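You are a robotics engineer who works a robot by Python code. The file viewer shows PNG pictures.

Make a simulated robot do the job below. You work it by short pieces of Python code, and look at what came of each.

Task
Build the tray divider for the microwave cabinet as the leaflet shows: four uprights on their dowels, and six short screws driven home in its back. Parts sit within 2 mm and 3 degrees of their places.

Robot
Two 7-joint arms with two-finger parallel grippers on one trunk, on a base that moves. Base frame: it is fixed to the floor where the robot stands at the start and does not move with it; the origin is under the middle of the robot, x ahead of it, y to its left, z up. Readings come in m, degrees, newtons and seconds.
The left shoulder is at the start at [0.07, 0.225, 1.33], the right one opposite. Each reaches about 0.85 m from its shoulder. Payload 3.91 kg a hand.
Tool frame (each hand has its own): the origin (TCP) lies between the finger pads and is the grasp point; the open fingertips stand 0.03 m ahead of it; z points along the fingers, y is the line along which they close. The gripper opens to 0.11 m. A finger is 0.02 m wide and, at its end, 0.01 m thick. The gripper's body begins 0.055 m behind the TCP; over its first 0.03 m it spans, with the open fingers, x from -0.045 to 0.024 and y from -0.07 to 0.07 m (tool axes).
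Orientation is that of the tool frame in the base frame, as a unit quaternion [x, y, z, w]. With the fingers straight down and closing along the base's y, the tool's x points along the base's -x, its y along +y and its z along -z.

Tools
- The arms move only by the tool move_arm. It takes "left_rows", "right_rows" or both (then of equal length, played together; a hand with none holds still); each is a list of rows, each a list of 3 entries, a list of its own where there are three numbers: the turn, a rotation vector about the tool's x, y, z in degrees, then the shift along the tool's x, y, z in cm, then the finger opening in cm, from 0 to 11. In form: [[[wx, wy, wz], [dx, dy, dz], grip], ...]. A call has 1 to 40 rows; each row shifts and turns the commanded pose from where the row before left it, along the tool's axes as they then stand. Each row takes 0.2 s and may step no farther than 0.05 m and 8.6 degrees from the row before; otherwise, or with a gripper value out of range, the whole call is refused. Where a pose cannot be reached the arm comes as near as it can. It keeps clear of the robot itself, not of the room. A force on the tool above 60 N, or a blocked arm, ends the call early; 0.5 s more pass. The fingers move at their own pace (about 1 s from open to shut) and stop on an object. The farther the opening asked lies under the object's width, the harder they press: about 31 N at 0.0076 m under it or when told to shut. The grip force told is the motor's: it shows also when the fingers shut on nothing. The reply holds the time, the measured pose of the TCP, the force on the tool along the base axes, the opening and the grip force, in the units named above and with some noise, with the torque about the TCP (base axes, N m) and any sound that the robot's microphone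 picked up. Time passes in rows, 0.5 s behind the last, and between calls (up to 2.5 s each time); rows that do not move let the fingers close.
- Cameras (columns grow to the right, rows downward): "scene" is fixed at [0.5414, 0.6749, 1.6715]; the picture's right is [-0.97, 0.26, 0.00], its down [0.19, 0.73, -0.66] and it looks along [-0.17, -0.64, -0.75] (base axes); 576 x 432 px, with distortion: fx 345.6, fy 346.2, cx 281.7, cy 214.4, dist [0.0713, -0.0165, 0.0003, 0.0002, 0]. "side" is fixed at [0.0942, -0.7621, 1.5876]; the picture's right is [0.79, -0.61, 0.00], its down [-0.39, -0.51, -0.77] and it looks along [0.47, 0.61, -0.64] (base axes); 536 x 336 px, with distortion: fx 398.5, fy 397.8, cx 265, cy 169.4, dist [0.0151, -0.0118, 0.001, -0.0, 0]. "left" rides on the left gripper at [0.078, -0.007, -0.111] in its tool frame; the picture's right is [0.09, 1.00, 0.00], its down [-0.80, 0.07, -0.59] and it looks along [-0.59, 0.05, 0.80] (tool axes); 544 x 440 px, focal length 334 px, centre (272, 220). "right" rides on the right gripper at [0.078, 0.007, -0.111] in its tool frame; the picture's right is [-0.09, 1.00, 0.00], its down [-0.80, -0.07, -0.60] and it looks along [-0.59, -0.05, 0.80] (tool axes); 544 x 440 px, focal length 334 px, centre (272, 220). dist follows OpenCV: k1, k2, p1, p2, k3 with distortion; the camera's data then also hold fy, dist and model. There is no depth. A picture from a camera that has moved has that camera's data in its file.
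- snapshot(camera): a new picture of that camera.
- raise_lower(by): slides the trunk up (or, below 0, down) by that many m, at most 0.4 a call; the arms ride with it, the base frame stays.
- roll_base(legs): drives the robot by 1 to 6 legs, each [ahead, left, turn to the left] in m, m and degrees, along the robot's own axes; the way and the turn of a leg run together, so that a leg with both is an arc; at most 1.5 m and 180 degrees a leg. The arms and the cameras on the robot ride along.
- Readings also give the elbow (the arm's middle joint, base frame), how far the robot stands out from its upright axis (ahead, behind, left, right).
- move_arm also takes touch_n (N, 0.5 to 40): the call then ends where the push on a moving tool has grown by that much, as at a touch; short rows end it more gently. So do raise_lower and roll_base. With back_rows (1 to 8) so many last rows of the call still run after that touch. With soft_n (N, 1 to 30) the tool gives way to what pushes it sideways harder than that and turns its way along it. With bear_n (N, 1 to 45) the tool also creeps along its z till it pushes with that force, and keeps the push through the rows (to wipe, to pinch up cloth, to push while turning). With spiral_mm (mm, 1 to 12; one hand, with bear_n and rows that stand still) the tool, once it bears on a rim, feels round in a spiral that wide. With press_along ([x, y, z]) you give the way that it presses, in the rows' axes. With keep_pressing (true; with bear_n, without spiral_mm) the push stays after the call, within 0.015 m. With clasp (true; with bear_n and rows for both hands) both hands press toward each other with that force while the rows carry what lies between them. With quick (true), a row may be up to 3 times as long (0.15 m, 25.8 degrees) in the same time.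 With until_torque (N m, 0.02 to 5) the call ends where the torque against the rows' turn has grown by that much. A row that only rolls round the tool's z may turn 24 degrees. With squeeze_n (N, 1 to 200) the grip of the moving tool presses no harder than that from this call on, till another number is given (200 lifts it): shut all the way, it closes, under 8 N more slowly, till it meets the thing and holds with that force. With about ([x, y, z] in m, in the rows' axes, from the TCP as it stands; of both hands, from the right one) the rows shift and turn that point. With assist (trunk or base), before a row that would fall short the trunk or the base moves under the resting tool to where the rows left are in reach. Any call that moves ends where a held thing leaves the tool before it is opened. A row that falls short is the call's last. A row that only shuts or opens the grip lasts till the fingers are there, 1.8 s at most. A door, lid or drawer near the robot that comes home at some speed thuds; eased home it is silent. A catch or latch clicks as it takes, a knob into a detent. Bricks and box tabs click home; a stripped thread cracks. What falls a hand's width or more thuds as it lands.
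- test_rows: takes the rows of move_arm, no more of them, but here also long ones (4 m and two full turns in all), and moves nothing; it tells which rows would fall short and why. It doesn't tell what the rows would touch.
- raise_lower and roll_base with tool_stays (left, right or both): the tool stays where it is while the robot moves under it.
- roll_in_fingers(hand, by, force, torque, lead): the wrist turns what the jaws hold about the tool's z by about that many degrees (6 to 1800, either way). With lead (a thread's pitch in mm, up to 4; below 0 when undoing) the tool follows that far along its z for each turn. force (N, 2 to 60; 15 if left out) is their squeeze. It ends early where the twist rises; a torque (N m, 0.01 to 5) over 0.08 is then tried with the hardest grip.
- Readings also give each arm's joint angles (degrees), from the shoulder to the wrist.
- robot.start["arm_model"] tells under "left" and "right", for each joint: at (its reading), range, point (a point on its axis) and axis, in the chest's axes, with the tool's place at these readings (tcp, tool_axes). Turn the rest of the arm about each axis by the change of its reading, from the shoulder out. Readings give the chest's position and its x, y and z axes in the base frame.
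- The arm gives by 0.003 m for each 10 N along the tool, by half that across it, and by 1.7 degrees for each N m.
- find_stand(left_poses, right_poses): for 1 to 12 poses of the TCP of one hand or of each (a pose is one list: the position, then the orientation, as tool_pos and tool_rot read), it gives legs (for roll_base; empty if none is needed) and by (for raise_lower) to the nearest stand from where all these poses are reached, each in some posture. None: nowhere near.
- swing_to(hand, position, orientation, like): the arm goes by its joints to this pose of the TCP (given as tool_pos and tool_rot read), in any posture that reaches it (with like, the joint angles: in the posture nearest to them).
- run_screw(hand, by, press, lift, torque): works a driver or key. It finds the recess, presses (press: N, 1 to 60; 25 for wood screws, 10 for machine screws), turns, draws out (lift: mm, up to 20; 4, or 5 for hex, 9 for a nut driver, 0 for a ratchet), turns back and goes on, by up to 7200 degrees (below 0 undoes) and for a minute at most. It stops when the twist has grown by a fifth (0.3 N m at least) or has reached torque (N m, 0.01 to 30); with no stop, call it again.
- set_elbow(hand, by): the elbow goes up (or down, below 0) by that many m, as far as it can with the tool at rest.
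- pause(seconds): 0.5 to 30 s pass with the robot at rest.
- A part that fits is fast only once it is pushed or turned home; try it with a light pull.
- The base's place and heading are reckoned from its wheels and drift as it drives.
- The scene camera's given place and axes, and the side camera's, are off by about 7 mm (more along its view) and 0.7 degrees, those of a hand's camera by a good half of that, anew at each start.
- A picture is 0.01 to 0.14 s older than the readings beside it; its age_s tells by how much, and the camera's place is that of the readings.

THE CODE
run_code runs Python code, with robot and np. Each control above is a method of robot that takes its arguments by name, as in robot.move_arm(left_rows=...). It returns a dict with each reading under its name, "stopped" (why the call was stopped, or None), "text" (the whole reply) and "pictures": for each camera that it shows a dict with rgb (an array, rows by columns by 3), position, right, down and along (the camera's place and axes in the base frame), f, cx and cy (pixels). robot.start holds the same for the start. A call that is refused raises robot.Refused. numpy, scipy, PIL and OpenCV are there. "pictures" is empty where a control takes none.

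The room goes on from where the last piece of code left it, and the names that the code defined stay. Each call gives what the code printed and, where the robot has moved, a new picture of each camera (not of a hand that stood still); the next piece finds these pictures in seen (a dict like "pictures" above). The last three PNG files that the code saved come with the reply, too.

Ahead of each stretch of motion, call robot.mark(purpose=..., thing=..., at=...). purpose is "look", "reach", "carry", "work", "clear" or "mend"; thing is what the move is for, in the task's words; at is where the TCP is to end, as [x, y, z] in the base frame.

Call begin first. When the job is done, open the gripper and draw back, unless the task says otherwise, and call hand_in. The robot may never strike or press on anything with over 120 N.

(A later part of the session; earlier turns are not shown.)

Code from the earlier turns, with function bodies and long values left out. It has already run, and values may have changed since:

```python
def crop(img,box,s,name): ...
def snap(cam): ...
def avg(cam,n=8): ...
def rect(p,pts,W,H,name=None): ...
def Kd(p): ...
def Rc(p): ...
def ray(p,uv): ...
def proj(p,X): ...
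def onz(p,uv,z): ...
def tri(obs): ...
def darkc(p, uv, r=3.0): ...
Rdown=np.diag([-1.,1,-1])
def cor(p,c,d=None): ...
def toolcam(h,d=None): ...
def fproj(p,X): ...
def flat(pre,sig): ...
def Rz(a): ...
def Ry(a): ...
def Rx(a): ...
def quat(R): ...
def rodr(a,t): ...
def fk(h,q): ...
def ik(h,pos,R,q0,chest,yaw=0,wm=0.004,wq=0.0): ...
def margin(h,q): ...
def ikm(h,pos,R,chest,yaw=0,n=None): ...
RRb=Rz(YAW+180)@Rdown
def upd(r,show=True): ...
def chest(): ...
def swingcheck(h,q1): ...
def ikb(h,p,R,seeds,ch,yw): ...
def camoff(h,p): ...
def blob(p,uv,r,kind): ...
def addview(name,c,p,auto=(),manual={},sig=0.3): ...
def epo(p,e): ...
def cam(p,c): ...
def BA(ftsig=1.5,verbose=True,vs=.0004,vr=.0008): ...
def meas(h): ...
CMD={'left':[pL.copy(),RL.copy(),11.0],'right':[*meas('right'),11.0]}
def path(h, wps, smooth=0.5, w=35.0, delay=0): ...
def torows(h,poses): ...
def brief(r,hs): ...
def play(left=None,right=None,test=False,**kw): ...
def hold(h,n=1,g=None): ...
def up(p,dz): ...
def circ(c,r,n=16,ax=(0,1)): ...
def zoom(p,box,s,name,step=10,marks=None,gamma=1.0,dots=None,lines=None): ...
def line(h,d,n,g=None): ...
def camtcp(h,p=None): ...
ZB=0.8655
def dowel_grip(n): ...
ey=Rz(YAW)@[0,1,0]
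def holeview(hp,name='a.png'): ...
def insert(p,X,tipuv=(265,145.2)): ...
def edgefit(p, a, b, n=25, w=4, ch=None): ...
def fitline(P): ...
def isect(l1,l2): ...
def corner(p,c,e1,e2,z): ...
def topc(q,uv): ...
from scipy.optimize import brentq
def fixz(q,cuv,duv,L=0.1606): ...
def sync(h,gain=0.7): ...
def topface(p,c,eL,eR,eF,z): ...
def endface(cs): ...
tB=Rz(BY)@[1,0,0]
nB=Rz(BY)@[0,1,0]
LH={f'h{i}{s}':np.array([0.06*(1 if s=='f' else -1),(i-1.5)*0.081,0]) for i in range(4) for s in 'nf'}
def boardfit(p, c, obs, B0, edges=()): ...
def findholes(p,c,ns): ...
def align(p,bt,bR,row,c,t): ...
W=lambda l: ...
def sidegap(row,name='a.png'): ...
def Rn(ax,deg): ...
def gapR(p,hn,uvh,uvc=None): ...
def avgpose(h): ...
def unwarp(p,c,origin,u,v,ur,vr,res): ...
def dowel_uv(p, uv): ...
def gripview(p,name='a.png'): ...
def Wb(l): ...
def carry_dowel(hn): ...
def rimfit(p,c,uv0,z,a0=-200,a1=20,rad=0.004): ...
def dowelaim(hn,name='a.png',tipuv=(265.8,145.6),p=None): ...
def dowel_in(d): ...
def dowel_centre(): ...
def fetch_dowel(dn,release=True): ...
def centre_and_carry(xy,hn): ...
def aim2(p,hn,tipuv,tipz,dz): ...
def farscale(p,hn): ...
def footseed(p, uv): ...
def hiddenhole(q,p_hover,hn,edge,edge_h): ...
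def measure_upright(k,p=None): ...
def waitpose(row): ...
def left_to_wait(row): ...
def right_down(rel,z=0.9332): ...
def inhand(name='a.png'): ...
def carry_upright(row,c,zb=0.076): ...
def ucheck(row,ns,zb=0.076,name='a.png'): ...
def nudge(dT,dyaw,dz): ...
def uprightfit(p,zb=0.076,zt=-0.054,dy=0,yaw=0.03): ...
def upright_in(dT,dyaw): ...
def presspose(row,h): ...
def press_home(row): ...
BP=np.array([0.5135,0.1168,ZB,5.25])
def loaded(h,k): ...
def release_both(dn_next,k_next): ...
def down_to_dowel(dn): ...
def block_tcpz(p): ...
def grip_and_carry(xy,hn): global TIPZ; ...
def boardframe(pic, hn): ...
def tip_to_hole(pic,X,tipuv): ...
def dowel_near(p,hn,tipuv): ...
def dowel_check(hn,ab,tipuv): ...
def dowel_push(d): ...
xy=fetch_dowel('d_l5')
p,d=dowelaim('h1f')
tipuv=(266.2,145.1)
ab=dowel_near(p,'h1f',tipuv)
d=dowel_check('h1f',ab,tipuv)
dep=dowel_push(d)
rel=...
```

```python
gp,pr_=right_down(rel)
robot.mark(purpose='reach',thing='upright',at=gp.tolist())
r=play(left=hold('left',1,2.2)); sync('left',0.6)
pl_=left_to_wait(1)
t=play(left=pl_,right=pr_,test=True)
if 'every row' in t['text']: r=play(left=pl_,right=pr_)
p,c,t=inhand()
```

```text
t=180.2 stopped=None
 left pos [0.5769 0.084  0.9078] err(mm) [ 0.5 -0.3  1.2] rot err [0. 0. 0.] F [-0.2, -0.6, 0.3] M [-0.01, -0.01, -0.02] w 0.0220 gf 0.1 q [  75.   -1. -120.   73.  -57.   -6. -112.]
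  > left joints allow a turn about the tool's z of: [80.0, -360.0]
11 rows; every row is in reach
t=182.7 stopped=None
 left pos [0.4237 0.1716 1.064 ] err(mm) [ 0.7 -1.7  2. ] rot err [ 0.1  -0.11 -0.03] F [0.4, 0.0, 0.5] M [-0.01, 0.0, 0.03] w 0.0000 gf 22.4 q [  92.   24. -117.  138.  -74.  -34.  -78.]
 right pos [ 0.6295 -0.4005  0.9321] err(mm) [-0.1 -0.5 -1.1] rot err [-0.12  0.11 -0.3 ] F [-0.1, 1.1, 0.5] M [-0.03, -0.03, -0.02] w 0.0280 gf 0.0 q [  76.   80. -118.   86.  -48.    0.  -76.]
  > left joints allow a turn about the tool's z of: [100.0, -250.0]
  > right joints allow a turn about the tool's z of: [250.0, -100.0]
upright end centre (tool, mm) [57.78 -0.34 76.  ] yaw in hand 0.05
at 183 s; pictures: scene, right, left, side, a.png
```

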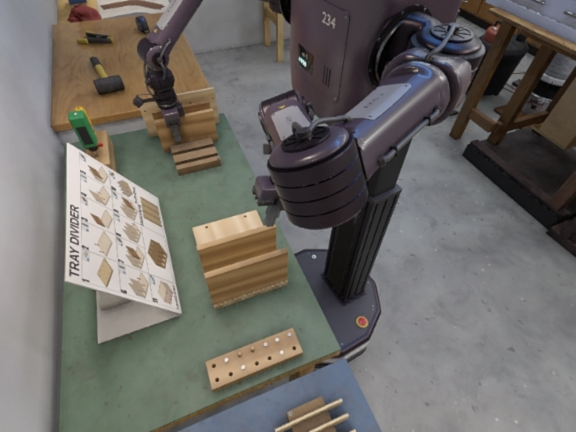

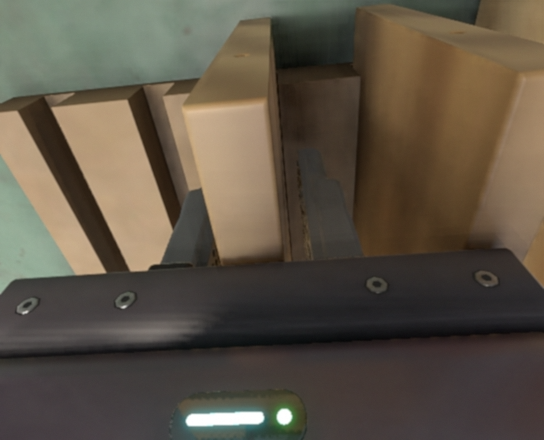

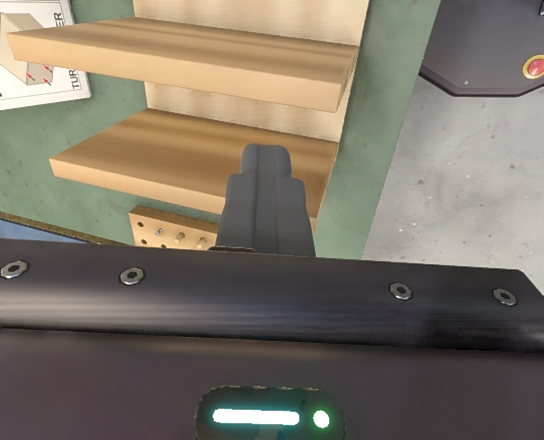

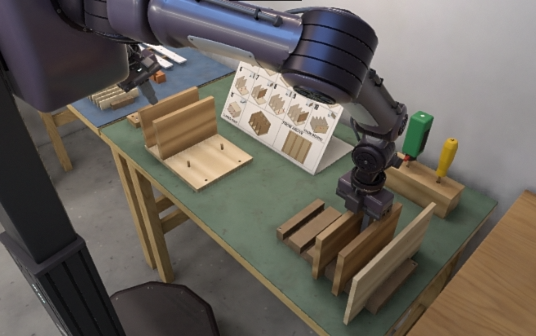

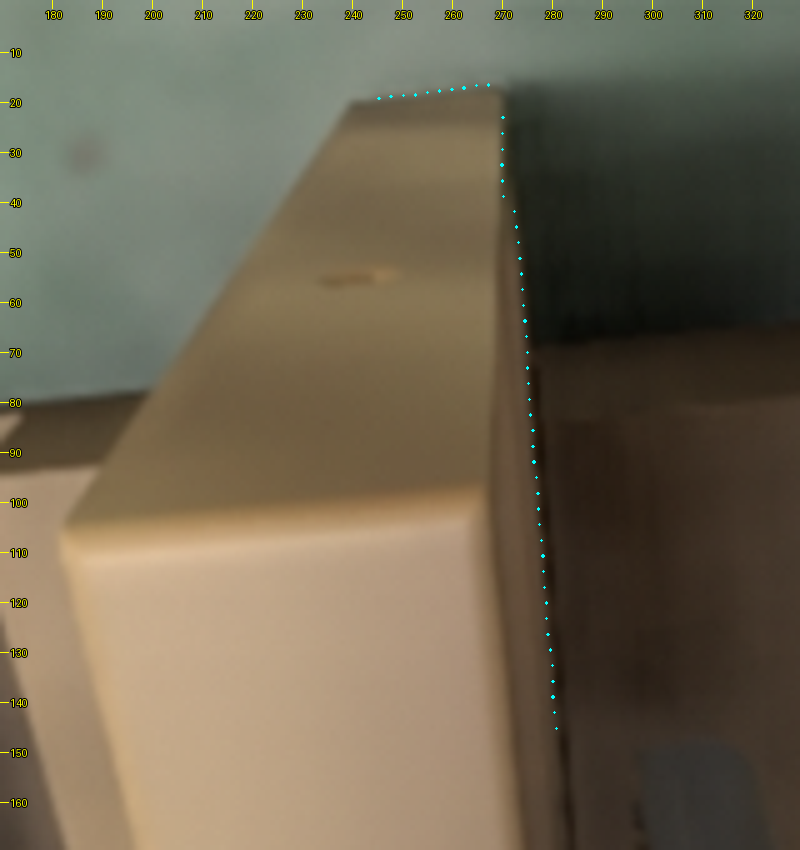

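```python
def carry_upright(row,c,zb=0.076):
    g0=CMD['right'][0]-ey*(c[1]+0.0002); R0=CMD['right'][1]
    r=play(right=[(g0,R0,0.0)]); sync('right',0.7); g0=CMD['right'][0]
    RU=Rz(BP[3]+180)@Rdown
    tgt=Wb([0.1-c[0]+0.0006,(row-1.5)*0.081-0.0005,zb+0.029])
    robot.mark(purpose='carry',thing='upright',at=up(tgt,-0.029).tolist())
    pp=path('right',[(up(g0,0.04),R0,0,0.06),(up(g0,0.064),RRb,0,0.1),(up(tgt,0.026),RU,0,0.2),(tgt,RU,0,0.05)],smooth=0.6)
    t=play(right=pp,test=True)
    if 'every row' in t['text']: r=play(right=pp)
carry_upright(1,c)
p,dT,dyaw,bx=ucheck(1,['h0f','h0n'])
```

```text
t=183.5 stopped=None
 right pos [ 0.6283 -0.3999  0.9325] err(mm) [-1.2 -0.  -0.7] rot err [-0.12  0.11  0.27] F [-0.9, -0.1, 0.1] M [-0.02, -0.02, 0.07] w 0.0148 gf 31.2 q [  76.   80. -118.   86.  -48.    0.  -76.]
  > right joints allow a turn about the tool's z of: [250.0, -100.0]
23 rows; every row is in reach
t=189.0 stopped=None
 right pos [0.5619 0.0799 0.971 ] err(mm) [2.  0.  0.5] rot err [ 0.25 -0.45 -0.32] F [-0.7, 0.0, -2.7] M [0.0, -0.1, 0.02] w 0.0148 gf 30.8 q [  76.   18. -107.   94.  -69.  -16.   -6.]
  > right joints allow a turn about the tool's z of: [180.0, -190.0]
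{'h0f': array([395.105 ,  78.5818]), 'h0n': array([377.9055, 232.0223])}
board [ 0.5139  0.1176  0.8659  5.4743 -0.009   0.0004] res [-0. -0. -0. -0.]
upright end centre (tool, mm) [58.31 -0.17 76.  ] yaw in hand 0.12
dowel - hole (board axes, mm): far [ -3.02   1.08 -30.76] near [ -3.03   0.01 -29.87]
turn 0.51 TCP shift [ -3.09   0.61 -30.32] tool tilt [0.41 0.16]
at 189 s; pictures: scene, right, side, a.png
```

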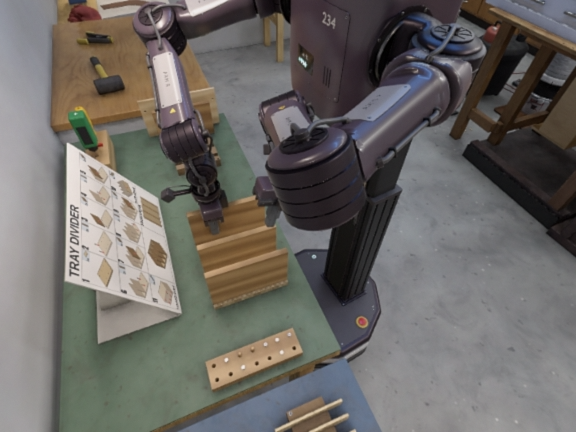

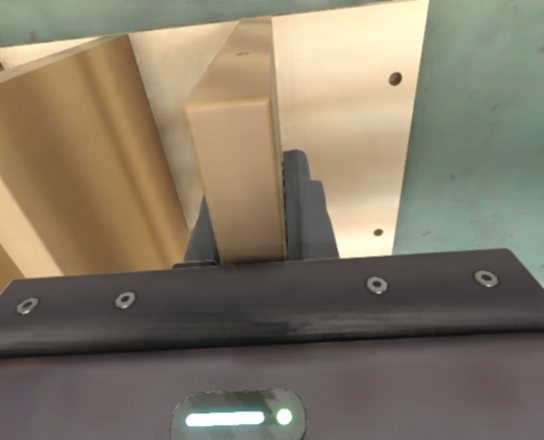

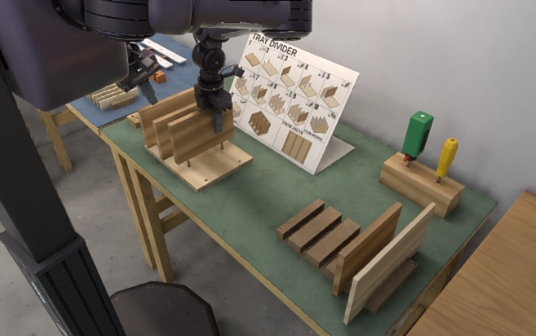

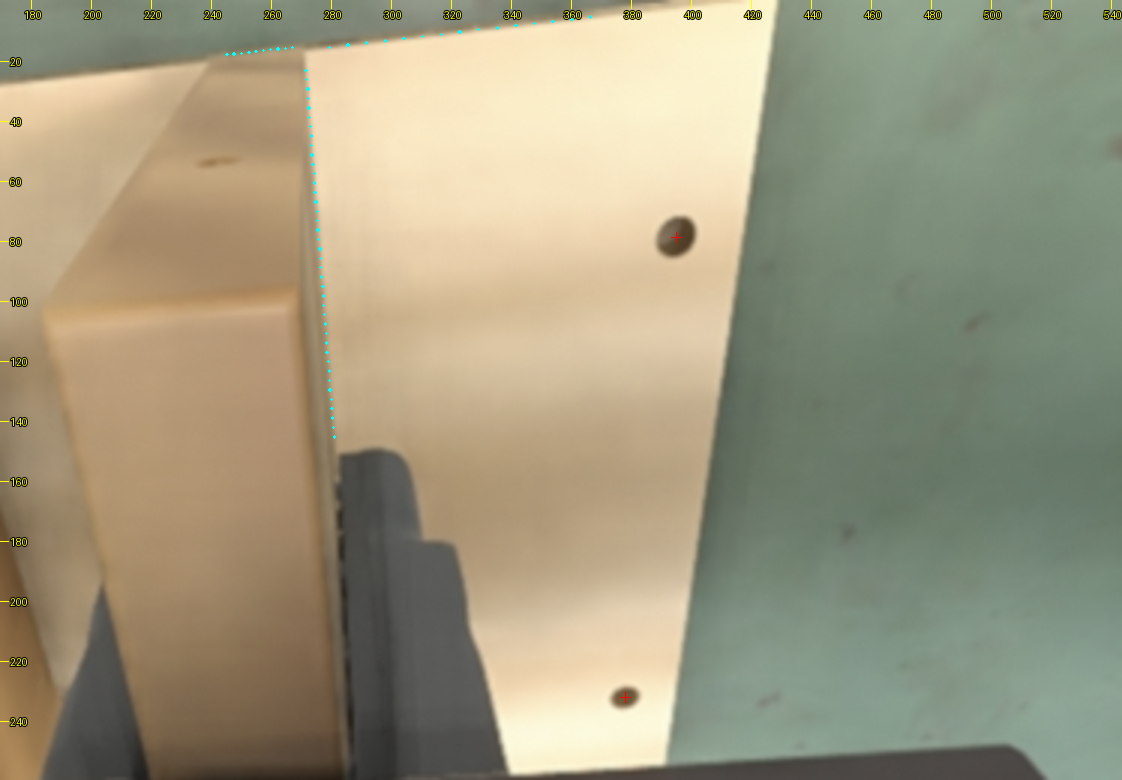

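```python
def nudge(dT,dyaw,dz,pitch=0):
    g0,R0,_=CMD['right']; g1=g0+[dT[0],dT[1],dz]+tB*np.radians(pitch)*0.076
    return play(right=[(g0+(g1-g0)*[s,s,z],Rz(dyaw*s)@Rn(nB,pitch*s)@R0,0.0) for s,z in ((0.6,0.35),(1,0.75),(1,1))])
r=nudge(dT,dyaw,dT[2]+0.023,0.3)
p,dT,dyaw,bx=ucheck(1,['h0f','h0n'])
```

```text
t=190.1 stopped=None
 right pos [0.5593 0.0825 0.9642] err(mm) [2.1 2.  1. ] rot err [ 0.02 -0.18 -0.26] F [0.6, 0.3, -2.7] M [-0.01, -0.16, 0.03] w 0.0148 gf 31.3 q [  75.   17. -108.   93.  -69.  -16.   -7.]
  > right joints allow a turn about the tool's z of: [190.0, -190.0]
{'h0f': array([401.8907,  76.6809]), 'h0n': array([380.7971, 233.8346])}
board [ 0.5141  0.1183  0.865   5.4327  0.0094 -0.0309] res [-0.  -0.2 -0.   0.1]
upright end centre (tool, mm) [58.1  -0.15 76.  ] yaw in hand 0.12
dowel - hole (board axes, mm): far [  0.29  -0.71 -23.35] near [  0.29  -0.72 -23.47]
turn 0.01 TCP shift [  0.37  -0.68 -23.41] tool tilt [-0.01 -0.23]
at 190 s; pictures: scene, right, side, a.png
```

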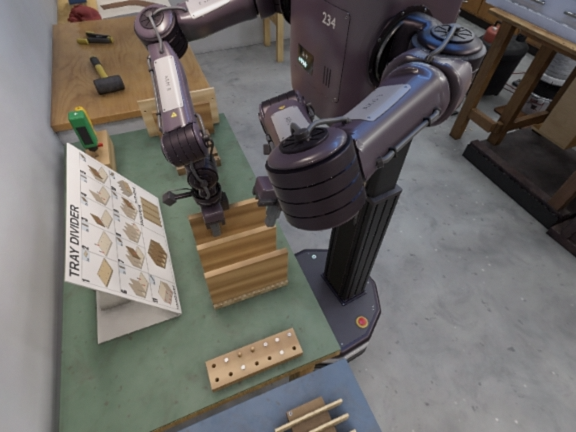

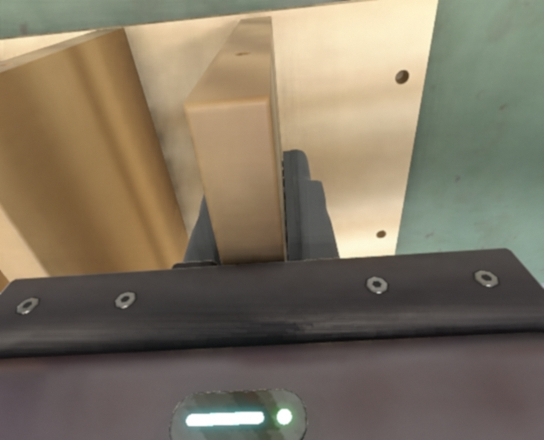

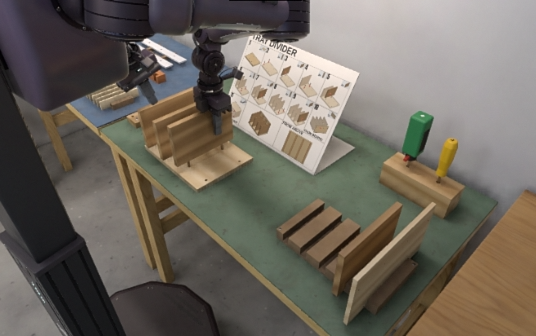

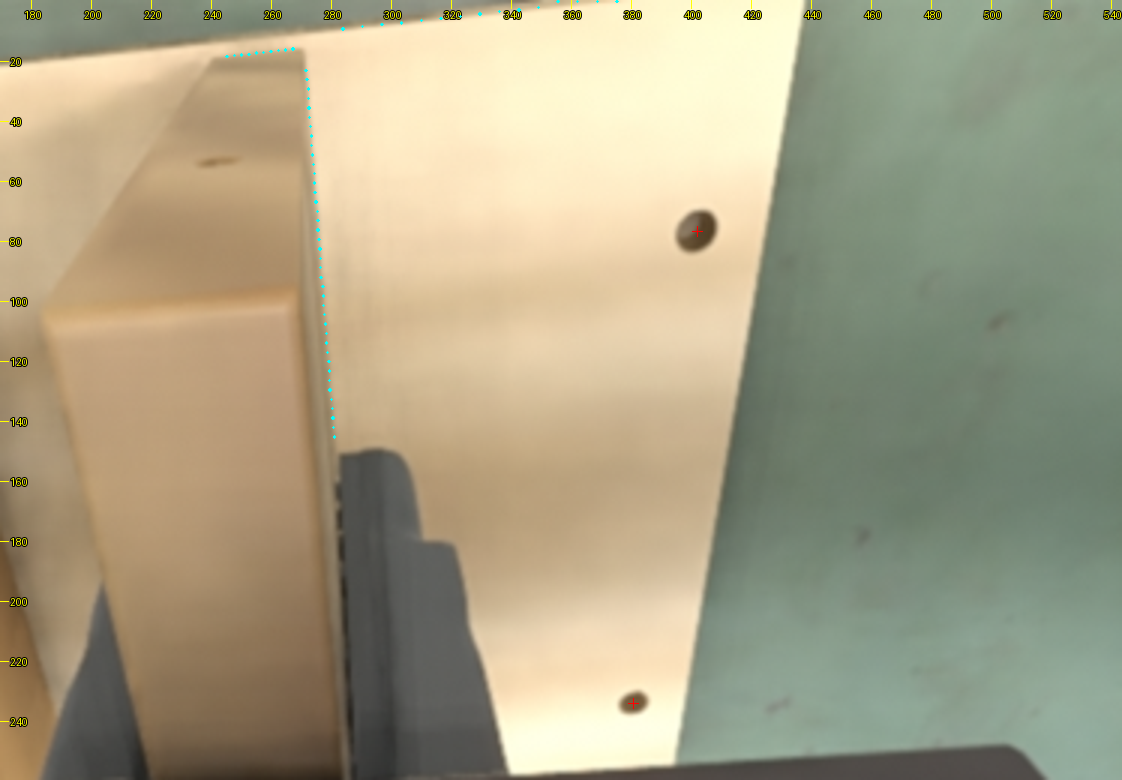

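```python
upright_in(dT,dyaw)
p,dT,dyaw,bx=ucheck(1,['h0f','h0n'])
```

```text
t=192.4 stopped=stopped in row 9 (right hand): the force on the tool changed by as much as was asked; the commanded pose now lies on the row's line, as far along as the tool got
 right pos [0.5591 0.082  0.956 ] err(mm) [ 1.5  2.1 11.7] rot err [-0.11  0.27 -0.38] F [0.6, 1.1, -4.3] M [0.01, 0.01, 0.03] w 0.0148 gf 30.5 q [  74.   17. -108.   92.  -68.  -16.   -8.]
  > right joints allow a turn about the tool's z of: [190.0, -180.0]
  > stopped in row 9 (right hand): the force on the tool changed by as much as was asked; the commanded pose now lies on the row's line, as far along as the tool got
gap now about 14.6 mm
{'h0f': array([405.7352,  80.5227]), 'h0n': array([382.5487, 240.175 ])}
board [0.5145 0.1166 0.8647 5.5032 0.0177 0.0009] res [-0.   0.1  0.  -0. ]
upright end centre (tool, mm) [58.11 -0.1  76.  ] yaw in hand 0.12
dowel - hole (board axes, mm): far [  0.05  -0.26 -15.23] near [  0.04  -0.11 -16.17]
turn -0.07 TCP shift [  0.07  -0.23 -15.7 ] tool tilt [-0.44 -0.15]
at 192 s; pictures: scene, right, side, a.png
```

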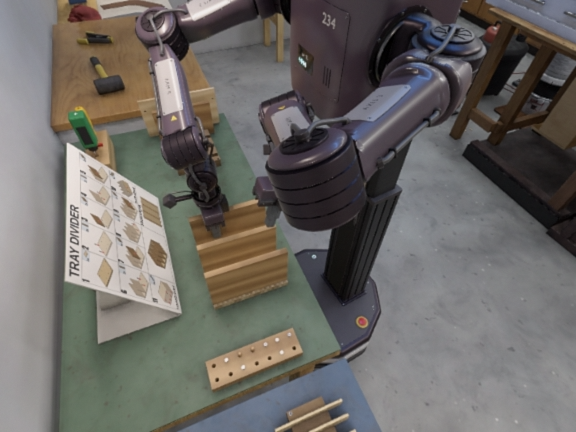

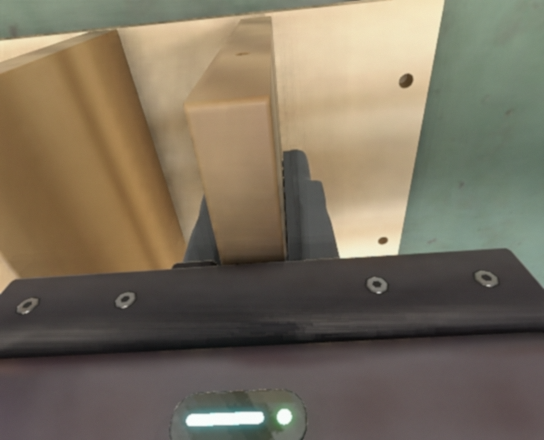

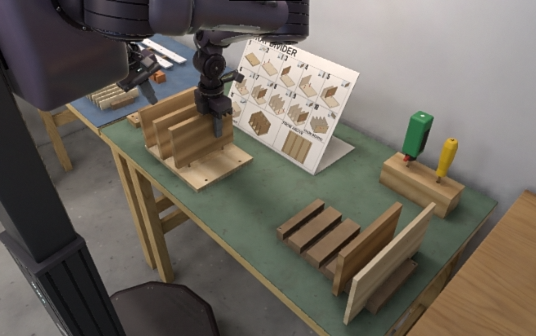

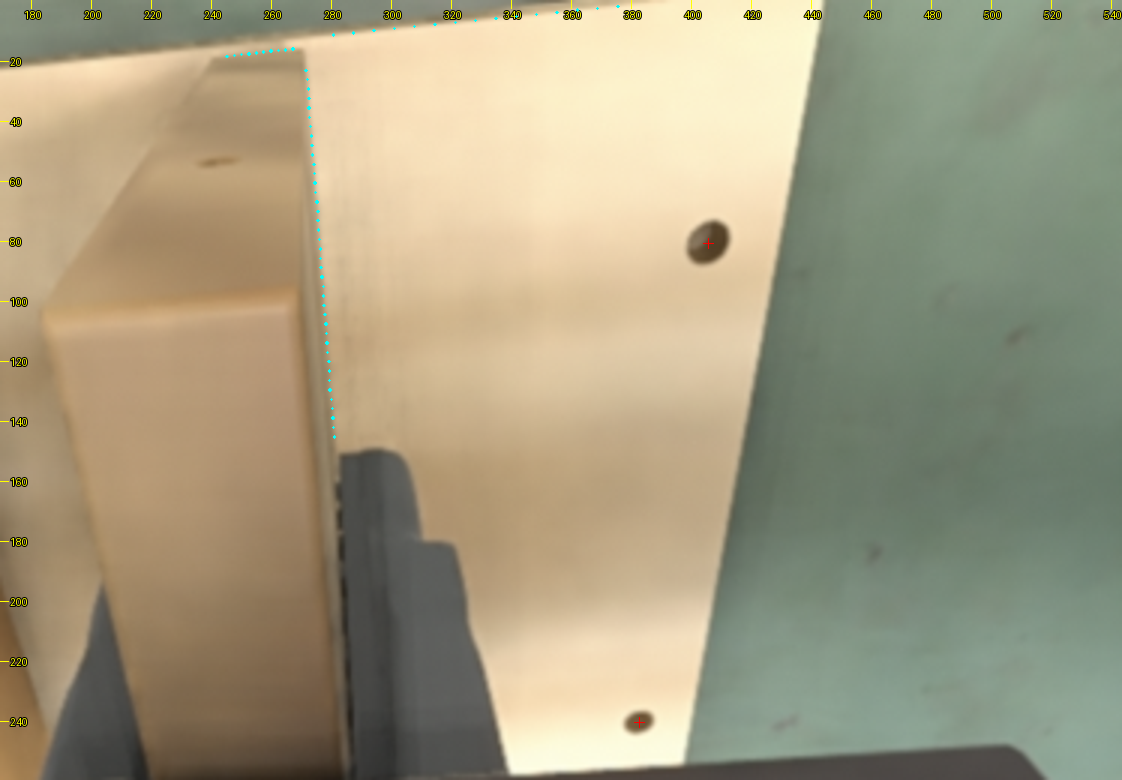

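```python
BP=np.array([0.5140,0.1173,ZB,5.45]); Bt=BP[:3].copy(); BR=Rz(BP[3])
press_home(1)
sd=sidegap(1,'b.png')
U12=avg('right',3); zoom(U12,(170,0,544,260),3,'a.png',step=20)
print(blob(U12,(414,89),12,'hole'))
```

```text
t=193.8 stopped=None
 right pos [0.56   0.0811 0.9488] err(mm) [ 0.9 -0.9 -7.2] rot err [0.   0.   0.11] F [-1.2, -4.5, 38.4] M [-0.39, 0.25, -0.1] w 0.0148 gf 30.9 q [  73.   17. -108.   89.  -67.  -16.  -10.]
  > right joints allow a turn about the tool's z of: [190.0, -180.0]
gap 7.8
t=196.2 stopped=None
 left pos [0.4447 0.072  1.0425] err(mm) [0.8 2.  2.4] rot err [ 0.2  -0.18 -0.18] F [-0.2, -0.5, -0.1] M [0.01, -0.01, -0.03] w 0.0000 gf 22.0 q [  95.   -3. -119.  122.  -69.  -25.  -66.]
  > left joints allow a turn about the tool's z of: [110.0, -240.0]
t=197.5 stopped=stopped in row 4 (left hand): the force on the tool changed by as much as was asked; the commanded pose now lies on the row's line, as far along as the tool got
 left pos [0.4452 0.0721 1.0349] err(mm) [1.3 2.1 8.8] rot err [ 0.28 -0.1  -0.17] F [0.0, -0.4, 0.2] M [0.01, -0.01, -0.04] w 0.0000 gf 21.9 q [  94.   -3. -120.  120.  -68.  -26.  -67.]
  > left joints allow a turn about the tool's z of: [110.0, -240.0]
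  > stopped in row 4 (left hand): the force on the tool changed by as much as was asked; the commanded pose now lies on the row's line, as far along as the tool got
t=199.7 stopped=None
 left pos [0.4433 0.0712 1.0265] err(mm) [-1.9 -0.9 -8.4] rot err [-0.22 -0.41 -0.04] F [-3.6, 4.0, 45.8] M [0.06, 0.09, 0.0] w 0.0000 gf 22.2 q [  93.   -3. -121.  119.  -67.  -27.  -68.]
  > left joints allow a turn about the tool's z of: [110.0, -250.0]
[-1.3, -6.4, 41.8] [0.5582, 0.0817, 0.94]
gap by reading -0.1
[415.2743  88.9195]
at 200 s; pictures: scene, right, left, side, b.png, a.png
```

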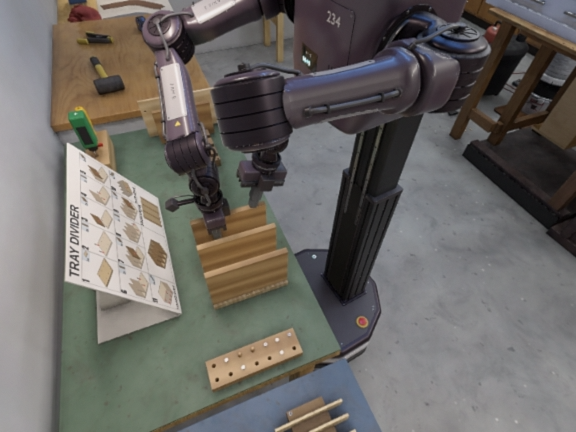

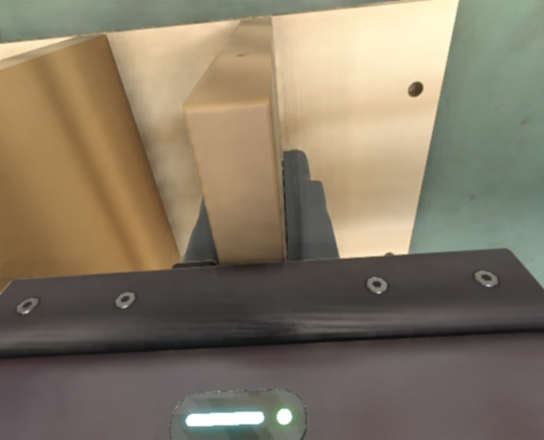

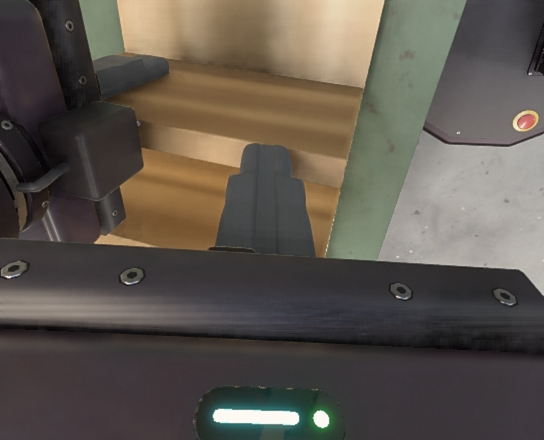

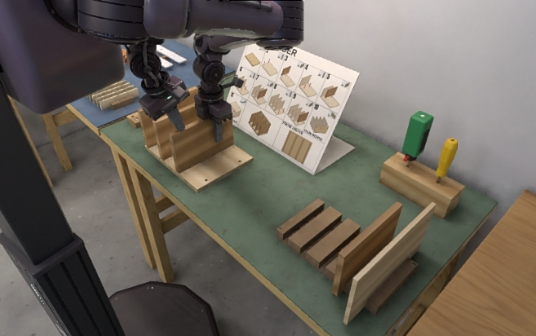

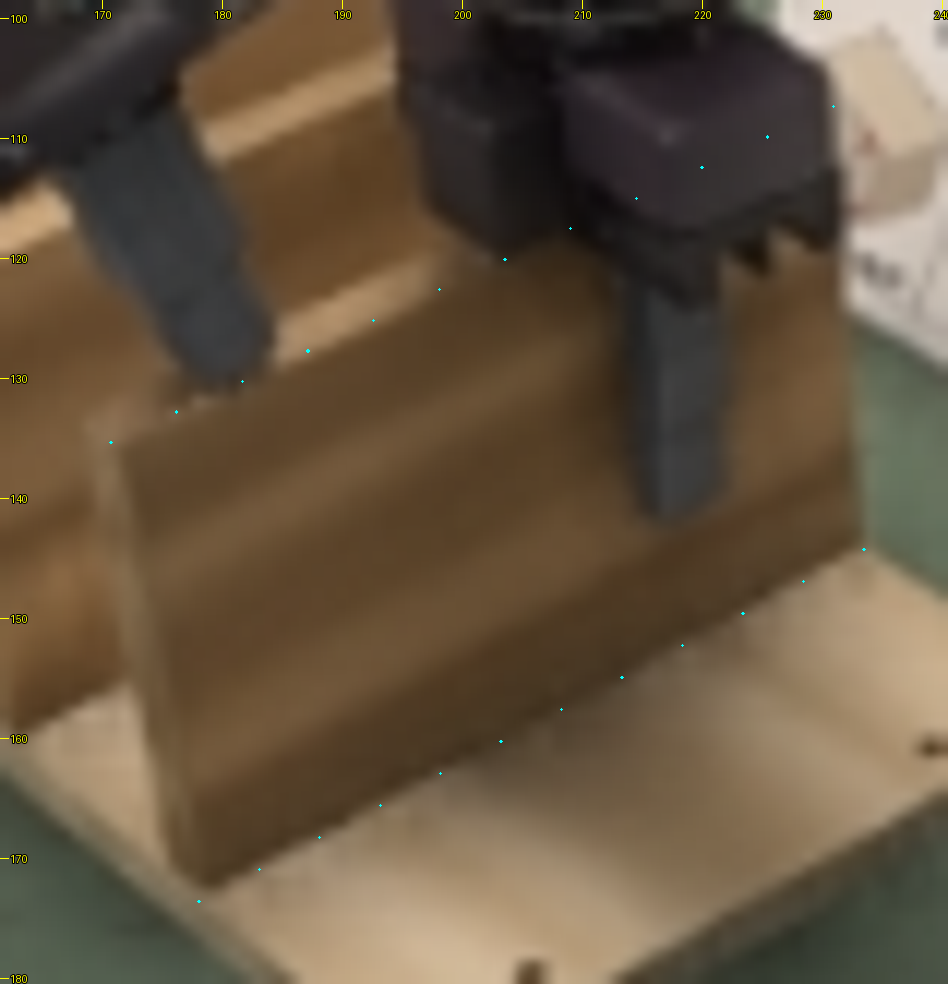

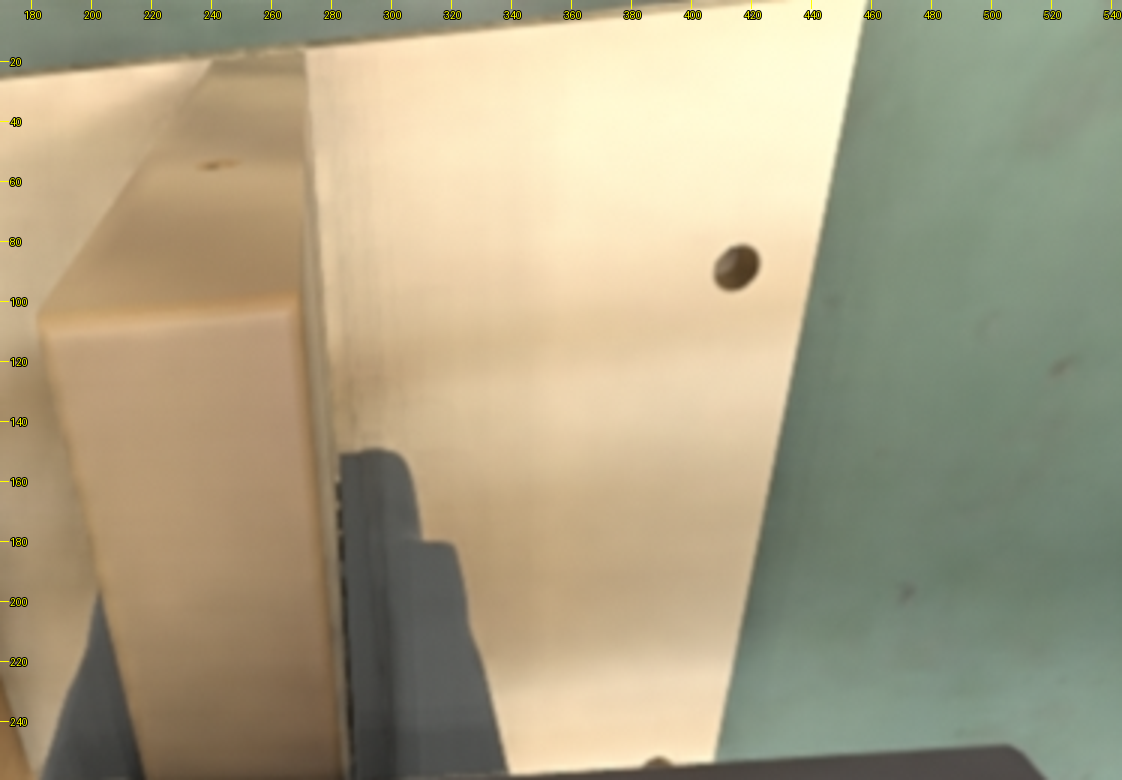

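```python
release_both('d_r3',3)
xy=down_to_dowel('d_r3')
assert abs(xy[0]-266)<7 and abs(xy[1]-150.5)<6
grip_and_carry(xy,'h0n')
p,d=dowelaim('h0n')
```

```text
27 rows; every row is in reach
t=206.1 stopped=None
 left pos [0.5288 0.3895 0.9495] err(mm) [ 0.7 -2.3 -0.5] rot err [-0.03  0.65  0.04] F [-0.2, -0.7, 0.8] M [0.0, 0.0, 0.02] w 0.0221 gf 0.2 q [  88.   46. -128.   94.  -51.   -4. -142.]
 right pos [ 0.633  -0.4603  1.0461] err(mm) [-2.2 -4.2  4.1] rot err [-0.14  0.45 -0.18] F [-0.3, -0.1, -0.5] M [-0.02, 0.0, 0.02] w 0.0281 gf 0.1 q [  92.   93. -112.   87.  -71.    1.  -88.]
  > left joints allow a turn about the tool's z of: [40.0, -330.0]
  > right joints allow a turn about the tool's z of: [260.0, -80.0]
block seen at offset [-0.3  2.7  0. ] 6
t=207.7 stopped=None
 left pos [0.5276 0.3959 0.9051] err(mm) [0.1 1.9 0.1] rot err [-0.15 -0.17 -0.21] F [-1.3, -0.8, -0.2] M [-0.02, 0.03, -0.02] w 0.0221 gf 0.0 q [  82.   44. -129.   88.  -45.   -4. -144.]
  > left joints allow a turn about the tool's z of: [30.0, -340.0]
dowel base x 264.4 (266), near edge y 145.4 (150.5)
t=208.6 stopped=None
 left pos [0.5272 0.3948 0.9055] err(mm) [-1.1  0.7  0.5] rot err [-0.16 -0.01 -0.21] F [0.2, 0.4, 0.8] M [-0.02, 0.01, 0.0] w 0.0063 gf 31.1 q [  82.   44. -129.   88.  -45.   -4. -144.]
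  > left joints allow a turn about the tool's z of: [30.0, -340.0]
tcp z by screws 0.9047 6 3.2
tip z in tool 0.048865288567138676
22 rows; every row is in reach
t=213.2 stopped=None
 left pos [ 0.4691 -0.0073  0.9319] err(mm) [ 3.3  2.  -0.5] rot err [-0.15 -0.17 -0.21] F [0.3, 0.5, 0.4] M [0.0, 0.01, 0.0] w 0.0063 gf 30.8 q [  76.  -12. -121.   87.  -61.  -12.  -89.]
  > left joints allow a turn about the tool's z of: [70.0, -280.0]
z estimates [0.931  0.9319 0.9324] dz -0.7 {'h0n': array([272.6488, 133.0207]), 'h0f': array([ 43.9796, 113.6284])}
dz by hole spacing -0.2
hole - tip [ -3.5  -0.6 -16.7]
at 213 s; pictures: scene, right, left, side, a.png
```

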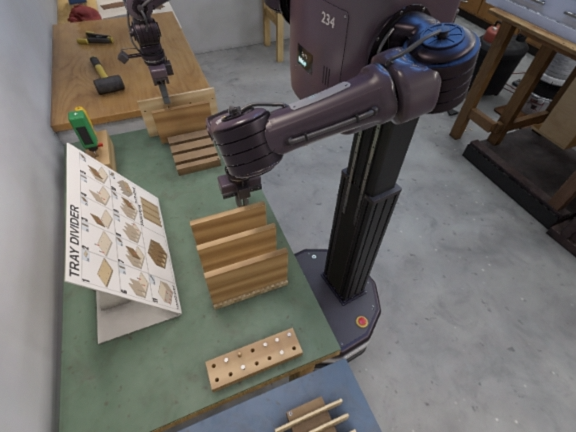

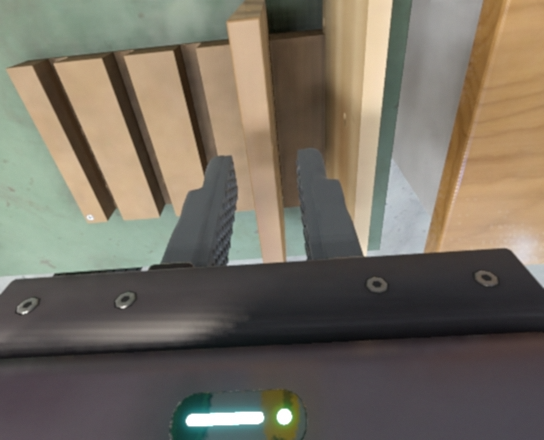

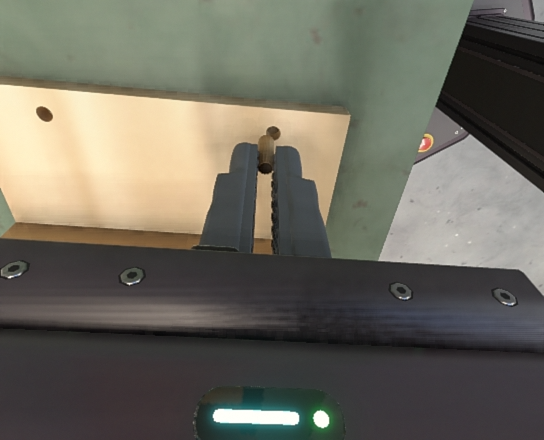

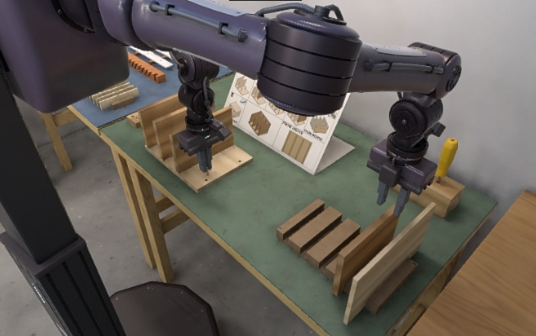

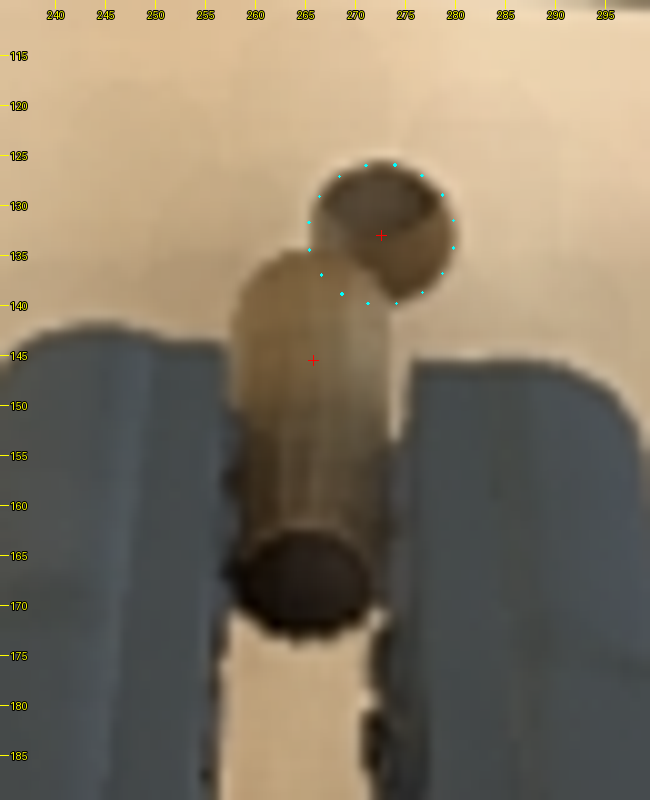

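```python
_bf=boardframe
def boardframe(pic,hn):
    if hn[1]!='0': return _bf(pic,hn)
    pl=cor(pic,'left'); sgn=1 if hn[2]=='f' else -1
    def edge(a,b,ch=None):
        A,B=fproj(pl,Wb(a)),fproj(pl,Wb(b)); E=edgefit(pic,A,B,n=30,w=8); l=fitline(E); pj=lambda P:l[0]+l[1]*((P-l[0])@l[1]); return edgefit(pic,pj(A),pj(B),n=30,w=3)
    Es=edge([-0.092,-0.135,0],[0.06,-0.135,0]) if sgn<0 else edge([-0.055,-0.135,0],[0.092,-0.135,0])
    Ee=edge([sgn*0.1,-0.130,0],[sgn*0.1,-0.105,0])
    on=hn[:2]+('n' if sgn>0 else 'f')
    if sgn>0:
        n=footseed(pic,fproj(pl,Wb(LH[on]))); n=rimfit(pic,'left',n,ZB,-205,-60); n=rimfit(pic,'left',n,ZB,-205,-60)
    else:
        n=blob(pic,fproj(pl,Wb(LH[on])),13,'hole'); n=rimfit(pic,'left',n,ZB,-180,165); n=rimfit(pic,'left',n,ZB,-180,165)
    def geo(dz):
        l=fitline(onz(pl,Es,ZB+dz)); u=l[1]*np.sign(l[1][0]); t=np.array([-u[1],u[0],0]); N=onz(pl,n,ZB+dz); return N,u,t,sgn*np.median((onz(pl,Ee,ZB+dz)-N)@u),(N-l[0])@t
    dz=brentq(lambda d: geo(d)[3]-0.160,-.02,.02); N,u,t,_,m=geo(dz); print('ref',n.round(1),'dz %.1f'%(dz*1000),'yaw',np.degrees(np.arctan2(u[1],u[0])).round(2),'hole to side edge %.2f'%(m*1000))
    return pl,N,u,t,dz
TIPZ=0.0493; tipuv=(265.6,141.1)
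ab=dowel_near(p,'h0n',tipuv)
d=dowel_check('h0n',ab,tipuv)
```

```text
ref [ 44.  113.7] dz -0.3 yaw 5.36 hole to side edge 13.47
hole in board frame [-0.1201  0.    ]
hole - tip [ -4.06   2.02 -17.3 ]
t=214.3 stopped=None
 left pos [ 0.4632 -0.0073  0.9168] err(mm) [ 1.5 -0.4 -1.3] rot err [-0.16 -0.01 -0.21] F [0.1, 0.5, -0.1] M [0.03, 0.01, 0.0] w 0.0063 gf 30.9 q [  72.  -11. -121.   85.  -61.  -15.  -91.]
  > left joints allow a turn about the tool's z of: [80.0, -280.0]
ref [ 16.3 118.6] dz 0.8 yaw 5.33 hole to side edge 13.60
hole - tip [ 0.77  0.42 -2.65]
at 214 s; pictures: scene, left, side, a.png
```

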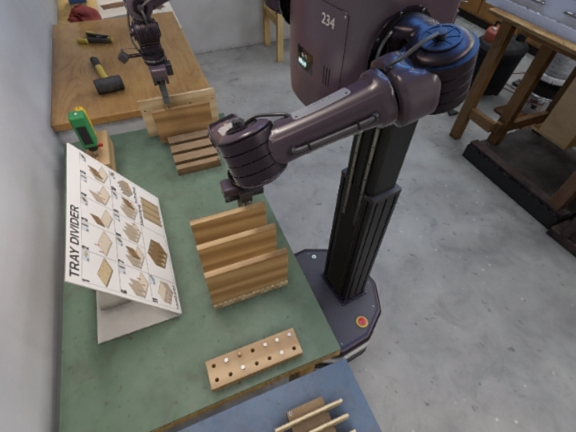

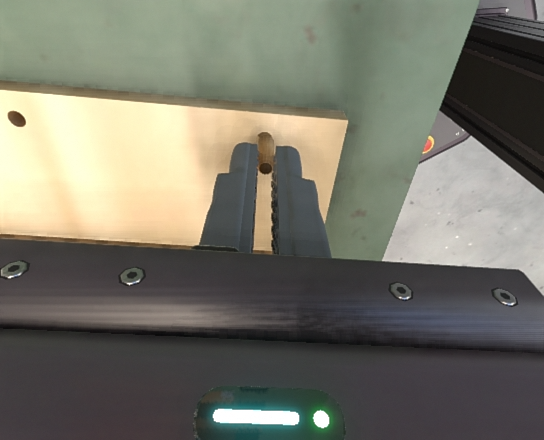

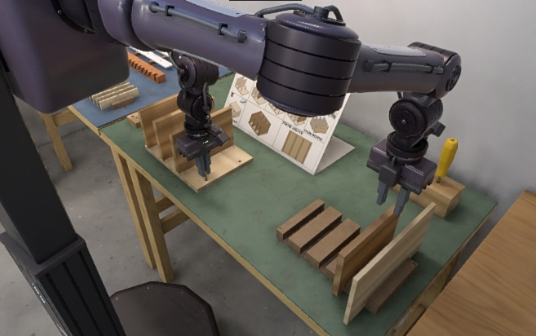

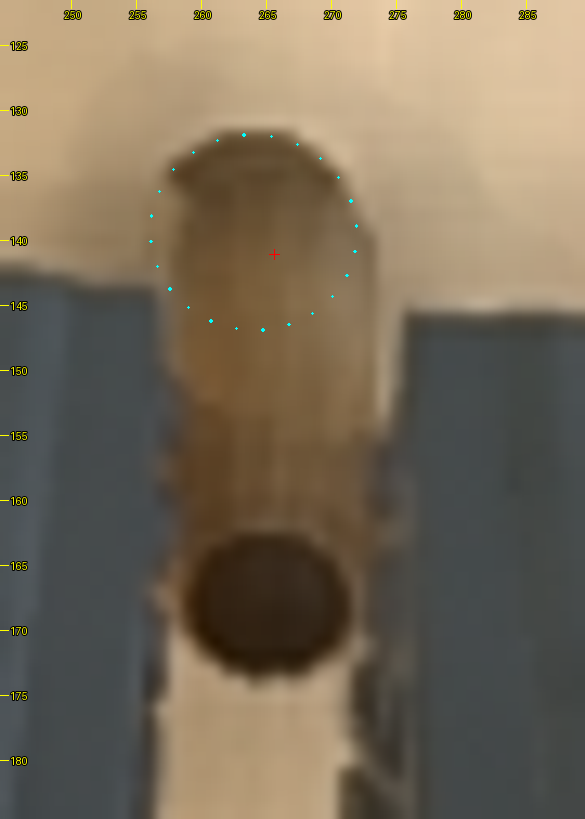

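```python
dep=dowel_push(d+[0.00015,-0.0001,0])
```

```text
t=217.0 stopped=stopped in row 11 (left hand): the force on the tool changed by as much as was asked; the commanded pose now lies on the row's line, as far along as the tool got
 left pos [ 0.4648 -0.0059  0.9046] err(mm) [2.1 0.6 7.7] rot err [-0.16 -0.01 -0.21] F [-0.8, 1.2, -3.7] M [0.02, 0.04, -0.01] w 0.0063 gf 31.2 q [  71.  -11. -122.   83.  -60.  -15.  -93.]
  > left joints allow a turn about the tool's z of: [70.0, -290.0]
  > stopped in row 11 (left hand): the force on the tool changed by as much as was asked; the commanded pose now lies on the row's line, as far along as the tool got
tip depth 9.5 mm (home 9-10)
at 217 s; pictures: scene, left, side, b.png
```

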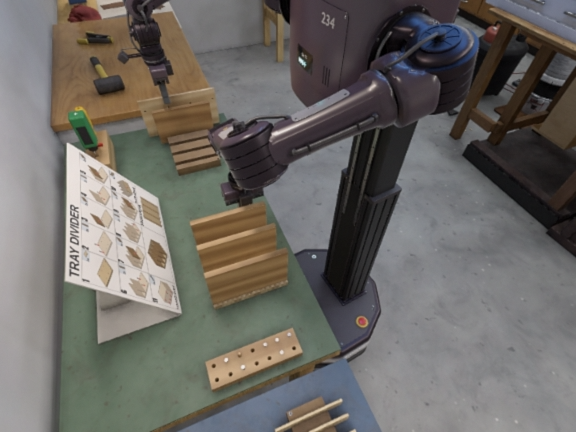

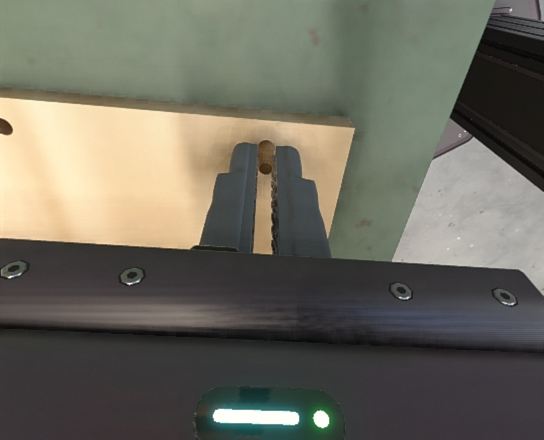

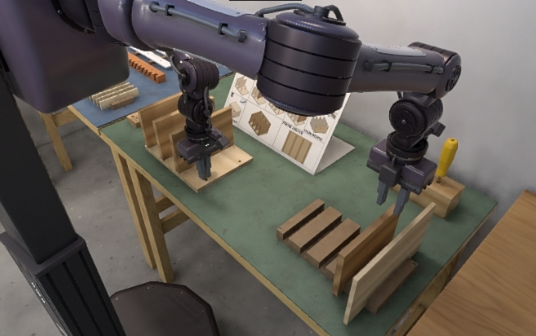

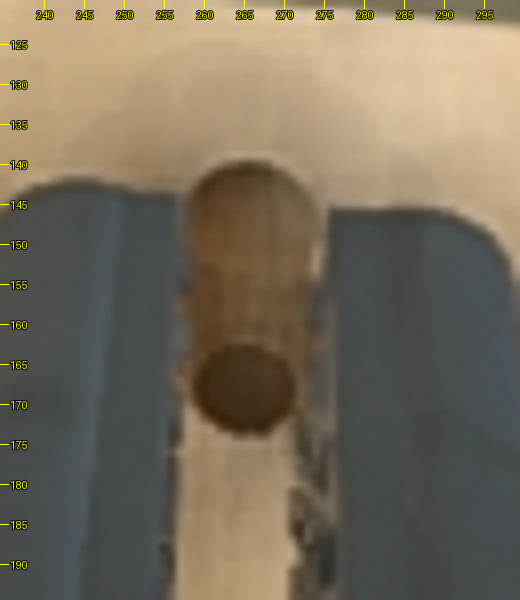

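```python
xy=fetch_dowel('d_r4')
assert abs(xy[0]-266)<8 and abs(xy[1]-150.5)<7
grip_and_carry(xy,'h0f')
p,d=dowelaim('h0f')
```

```text
t=217.9 stopped=None
 left pos [ 0.4652 -0.0064  0.9051] err(mm) [ 0.4 -0.5  0.5] rot err [0.24 0.09 0.08] F [-0.1, 0.4, -0.4] M [-0.01, 0.01, -0.01] w 0.0220 gf 0.1 q [  71.  -11. -122.   83.  -60.  -15.  -93.]
  > left joints allow a turn about the tool's z of: [70.0, -290.0]
22 rows; every row is in reach
t=222.6 stopped=None
 left pos [0.5567 0.3943 0.9056] err(mm) [-1.4 -0.5  0.6] rot err [-0.17  0.15  0.36] F [0.4, -0.3, -0.3] M [-0.01, 0.0, -0.01] w 0.0220 gf 0.0 q [  81.   40. -126.   81.  -47.   -1. -144.]
  > left joints allow a turn about the tool's z of: [40.0, -350.0]
dowel base x 261.4 (266), near edge y 148.0 (150.5)
t=223.5 stopped=None
 left pos [0.5589 0.3962 0.9073] err(mm) [-1.3  1.2  2.3] rot err [-0.09  0.24  0.36] F [0.0, -0.7, 0.0] M [-0.01, -0.04, -0.01] w 0.0064 gf 31.0 q [  81.   40. -126.   81.  -47.   -1. -144.]
  > left joints allow a turn about the tool's z of: [40.0, -350.0]
tcp z by screws 0.9065 5 2.5
tip z in tool 0.050676920901640665
21 rows; every row is in reach
t=228.7 stopped=None
 left pos [0.5822 0.0023 0.9351] err(mm) [-3.1  0.3  0.9] rot err [ 0.01 -0.16 -0.05] F [0.7, 1.1, -0.1] M [0.0, 0.01, 0.05] w 0.0064 gf 30.5 q [  76.  -14. -118.   64.  -62.   -2. -107.]
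  > left joints allow a turn about the tool's z of: [70.0, -310.0]
z estimates [0.9349 0.9351 0.9342] dz 0.2 {'h0f': array([262.8092, 131.8294])}
hole - tip [  1.7   1.1 -20. ]
at 229 s; pictures: scene, left, side, a.png
```

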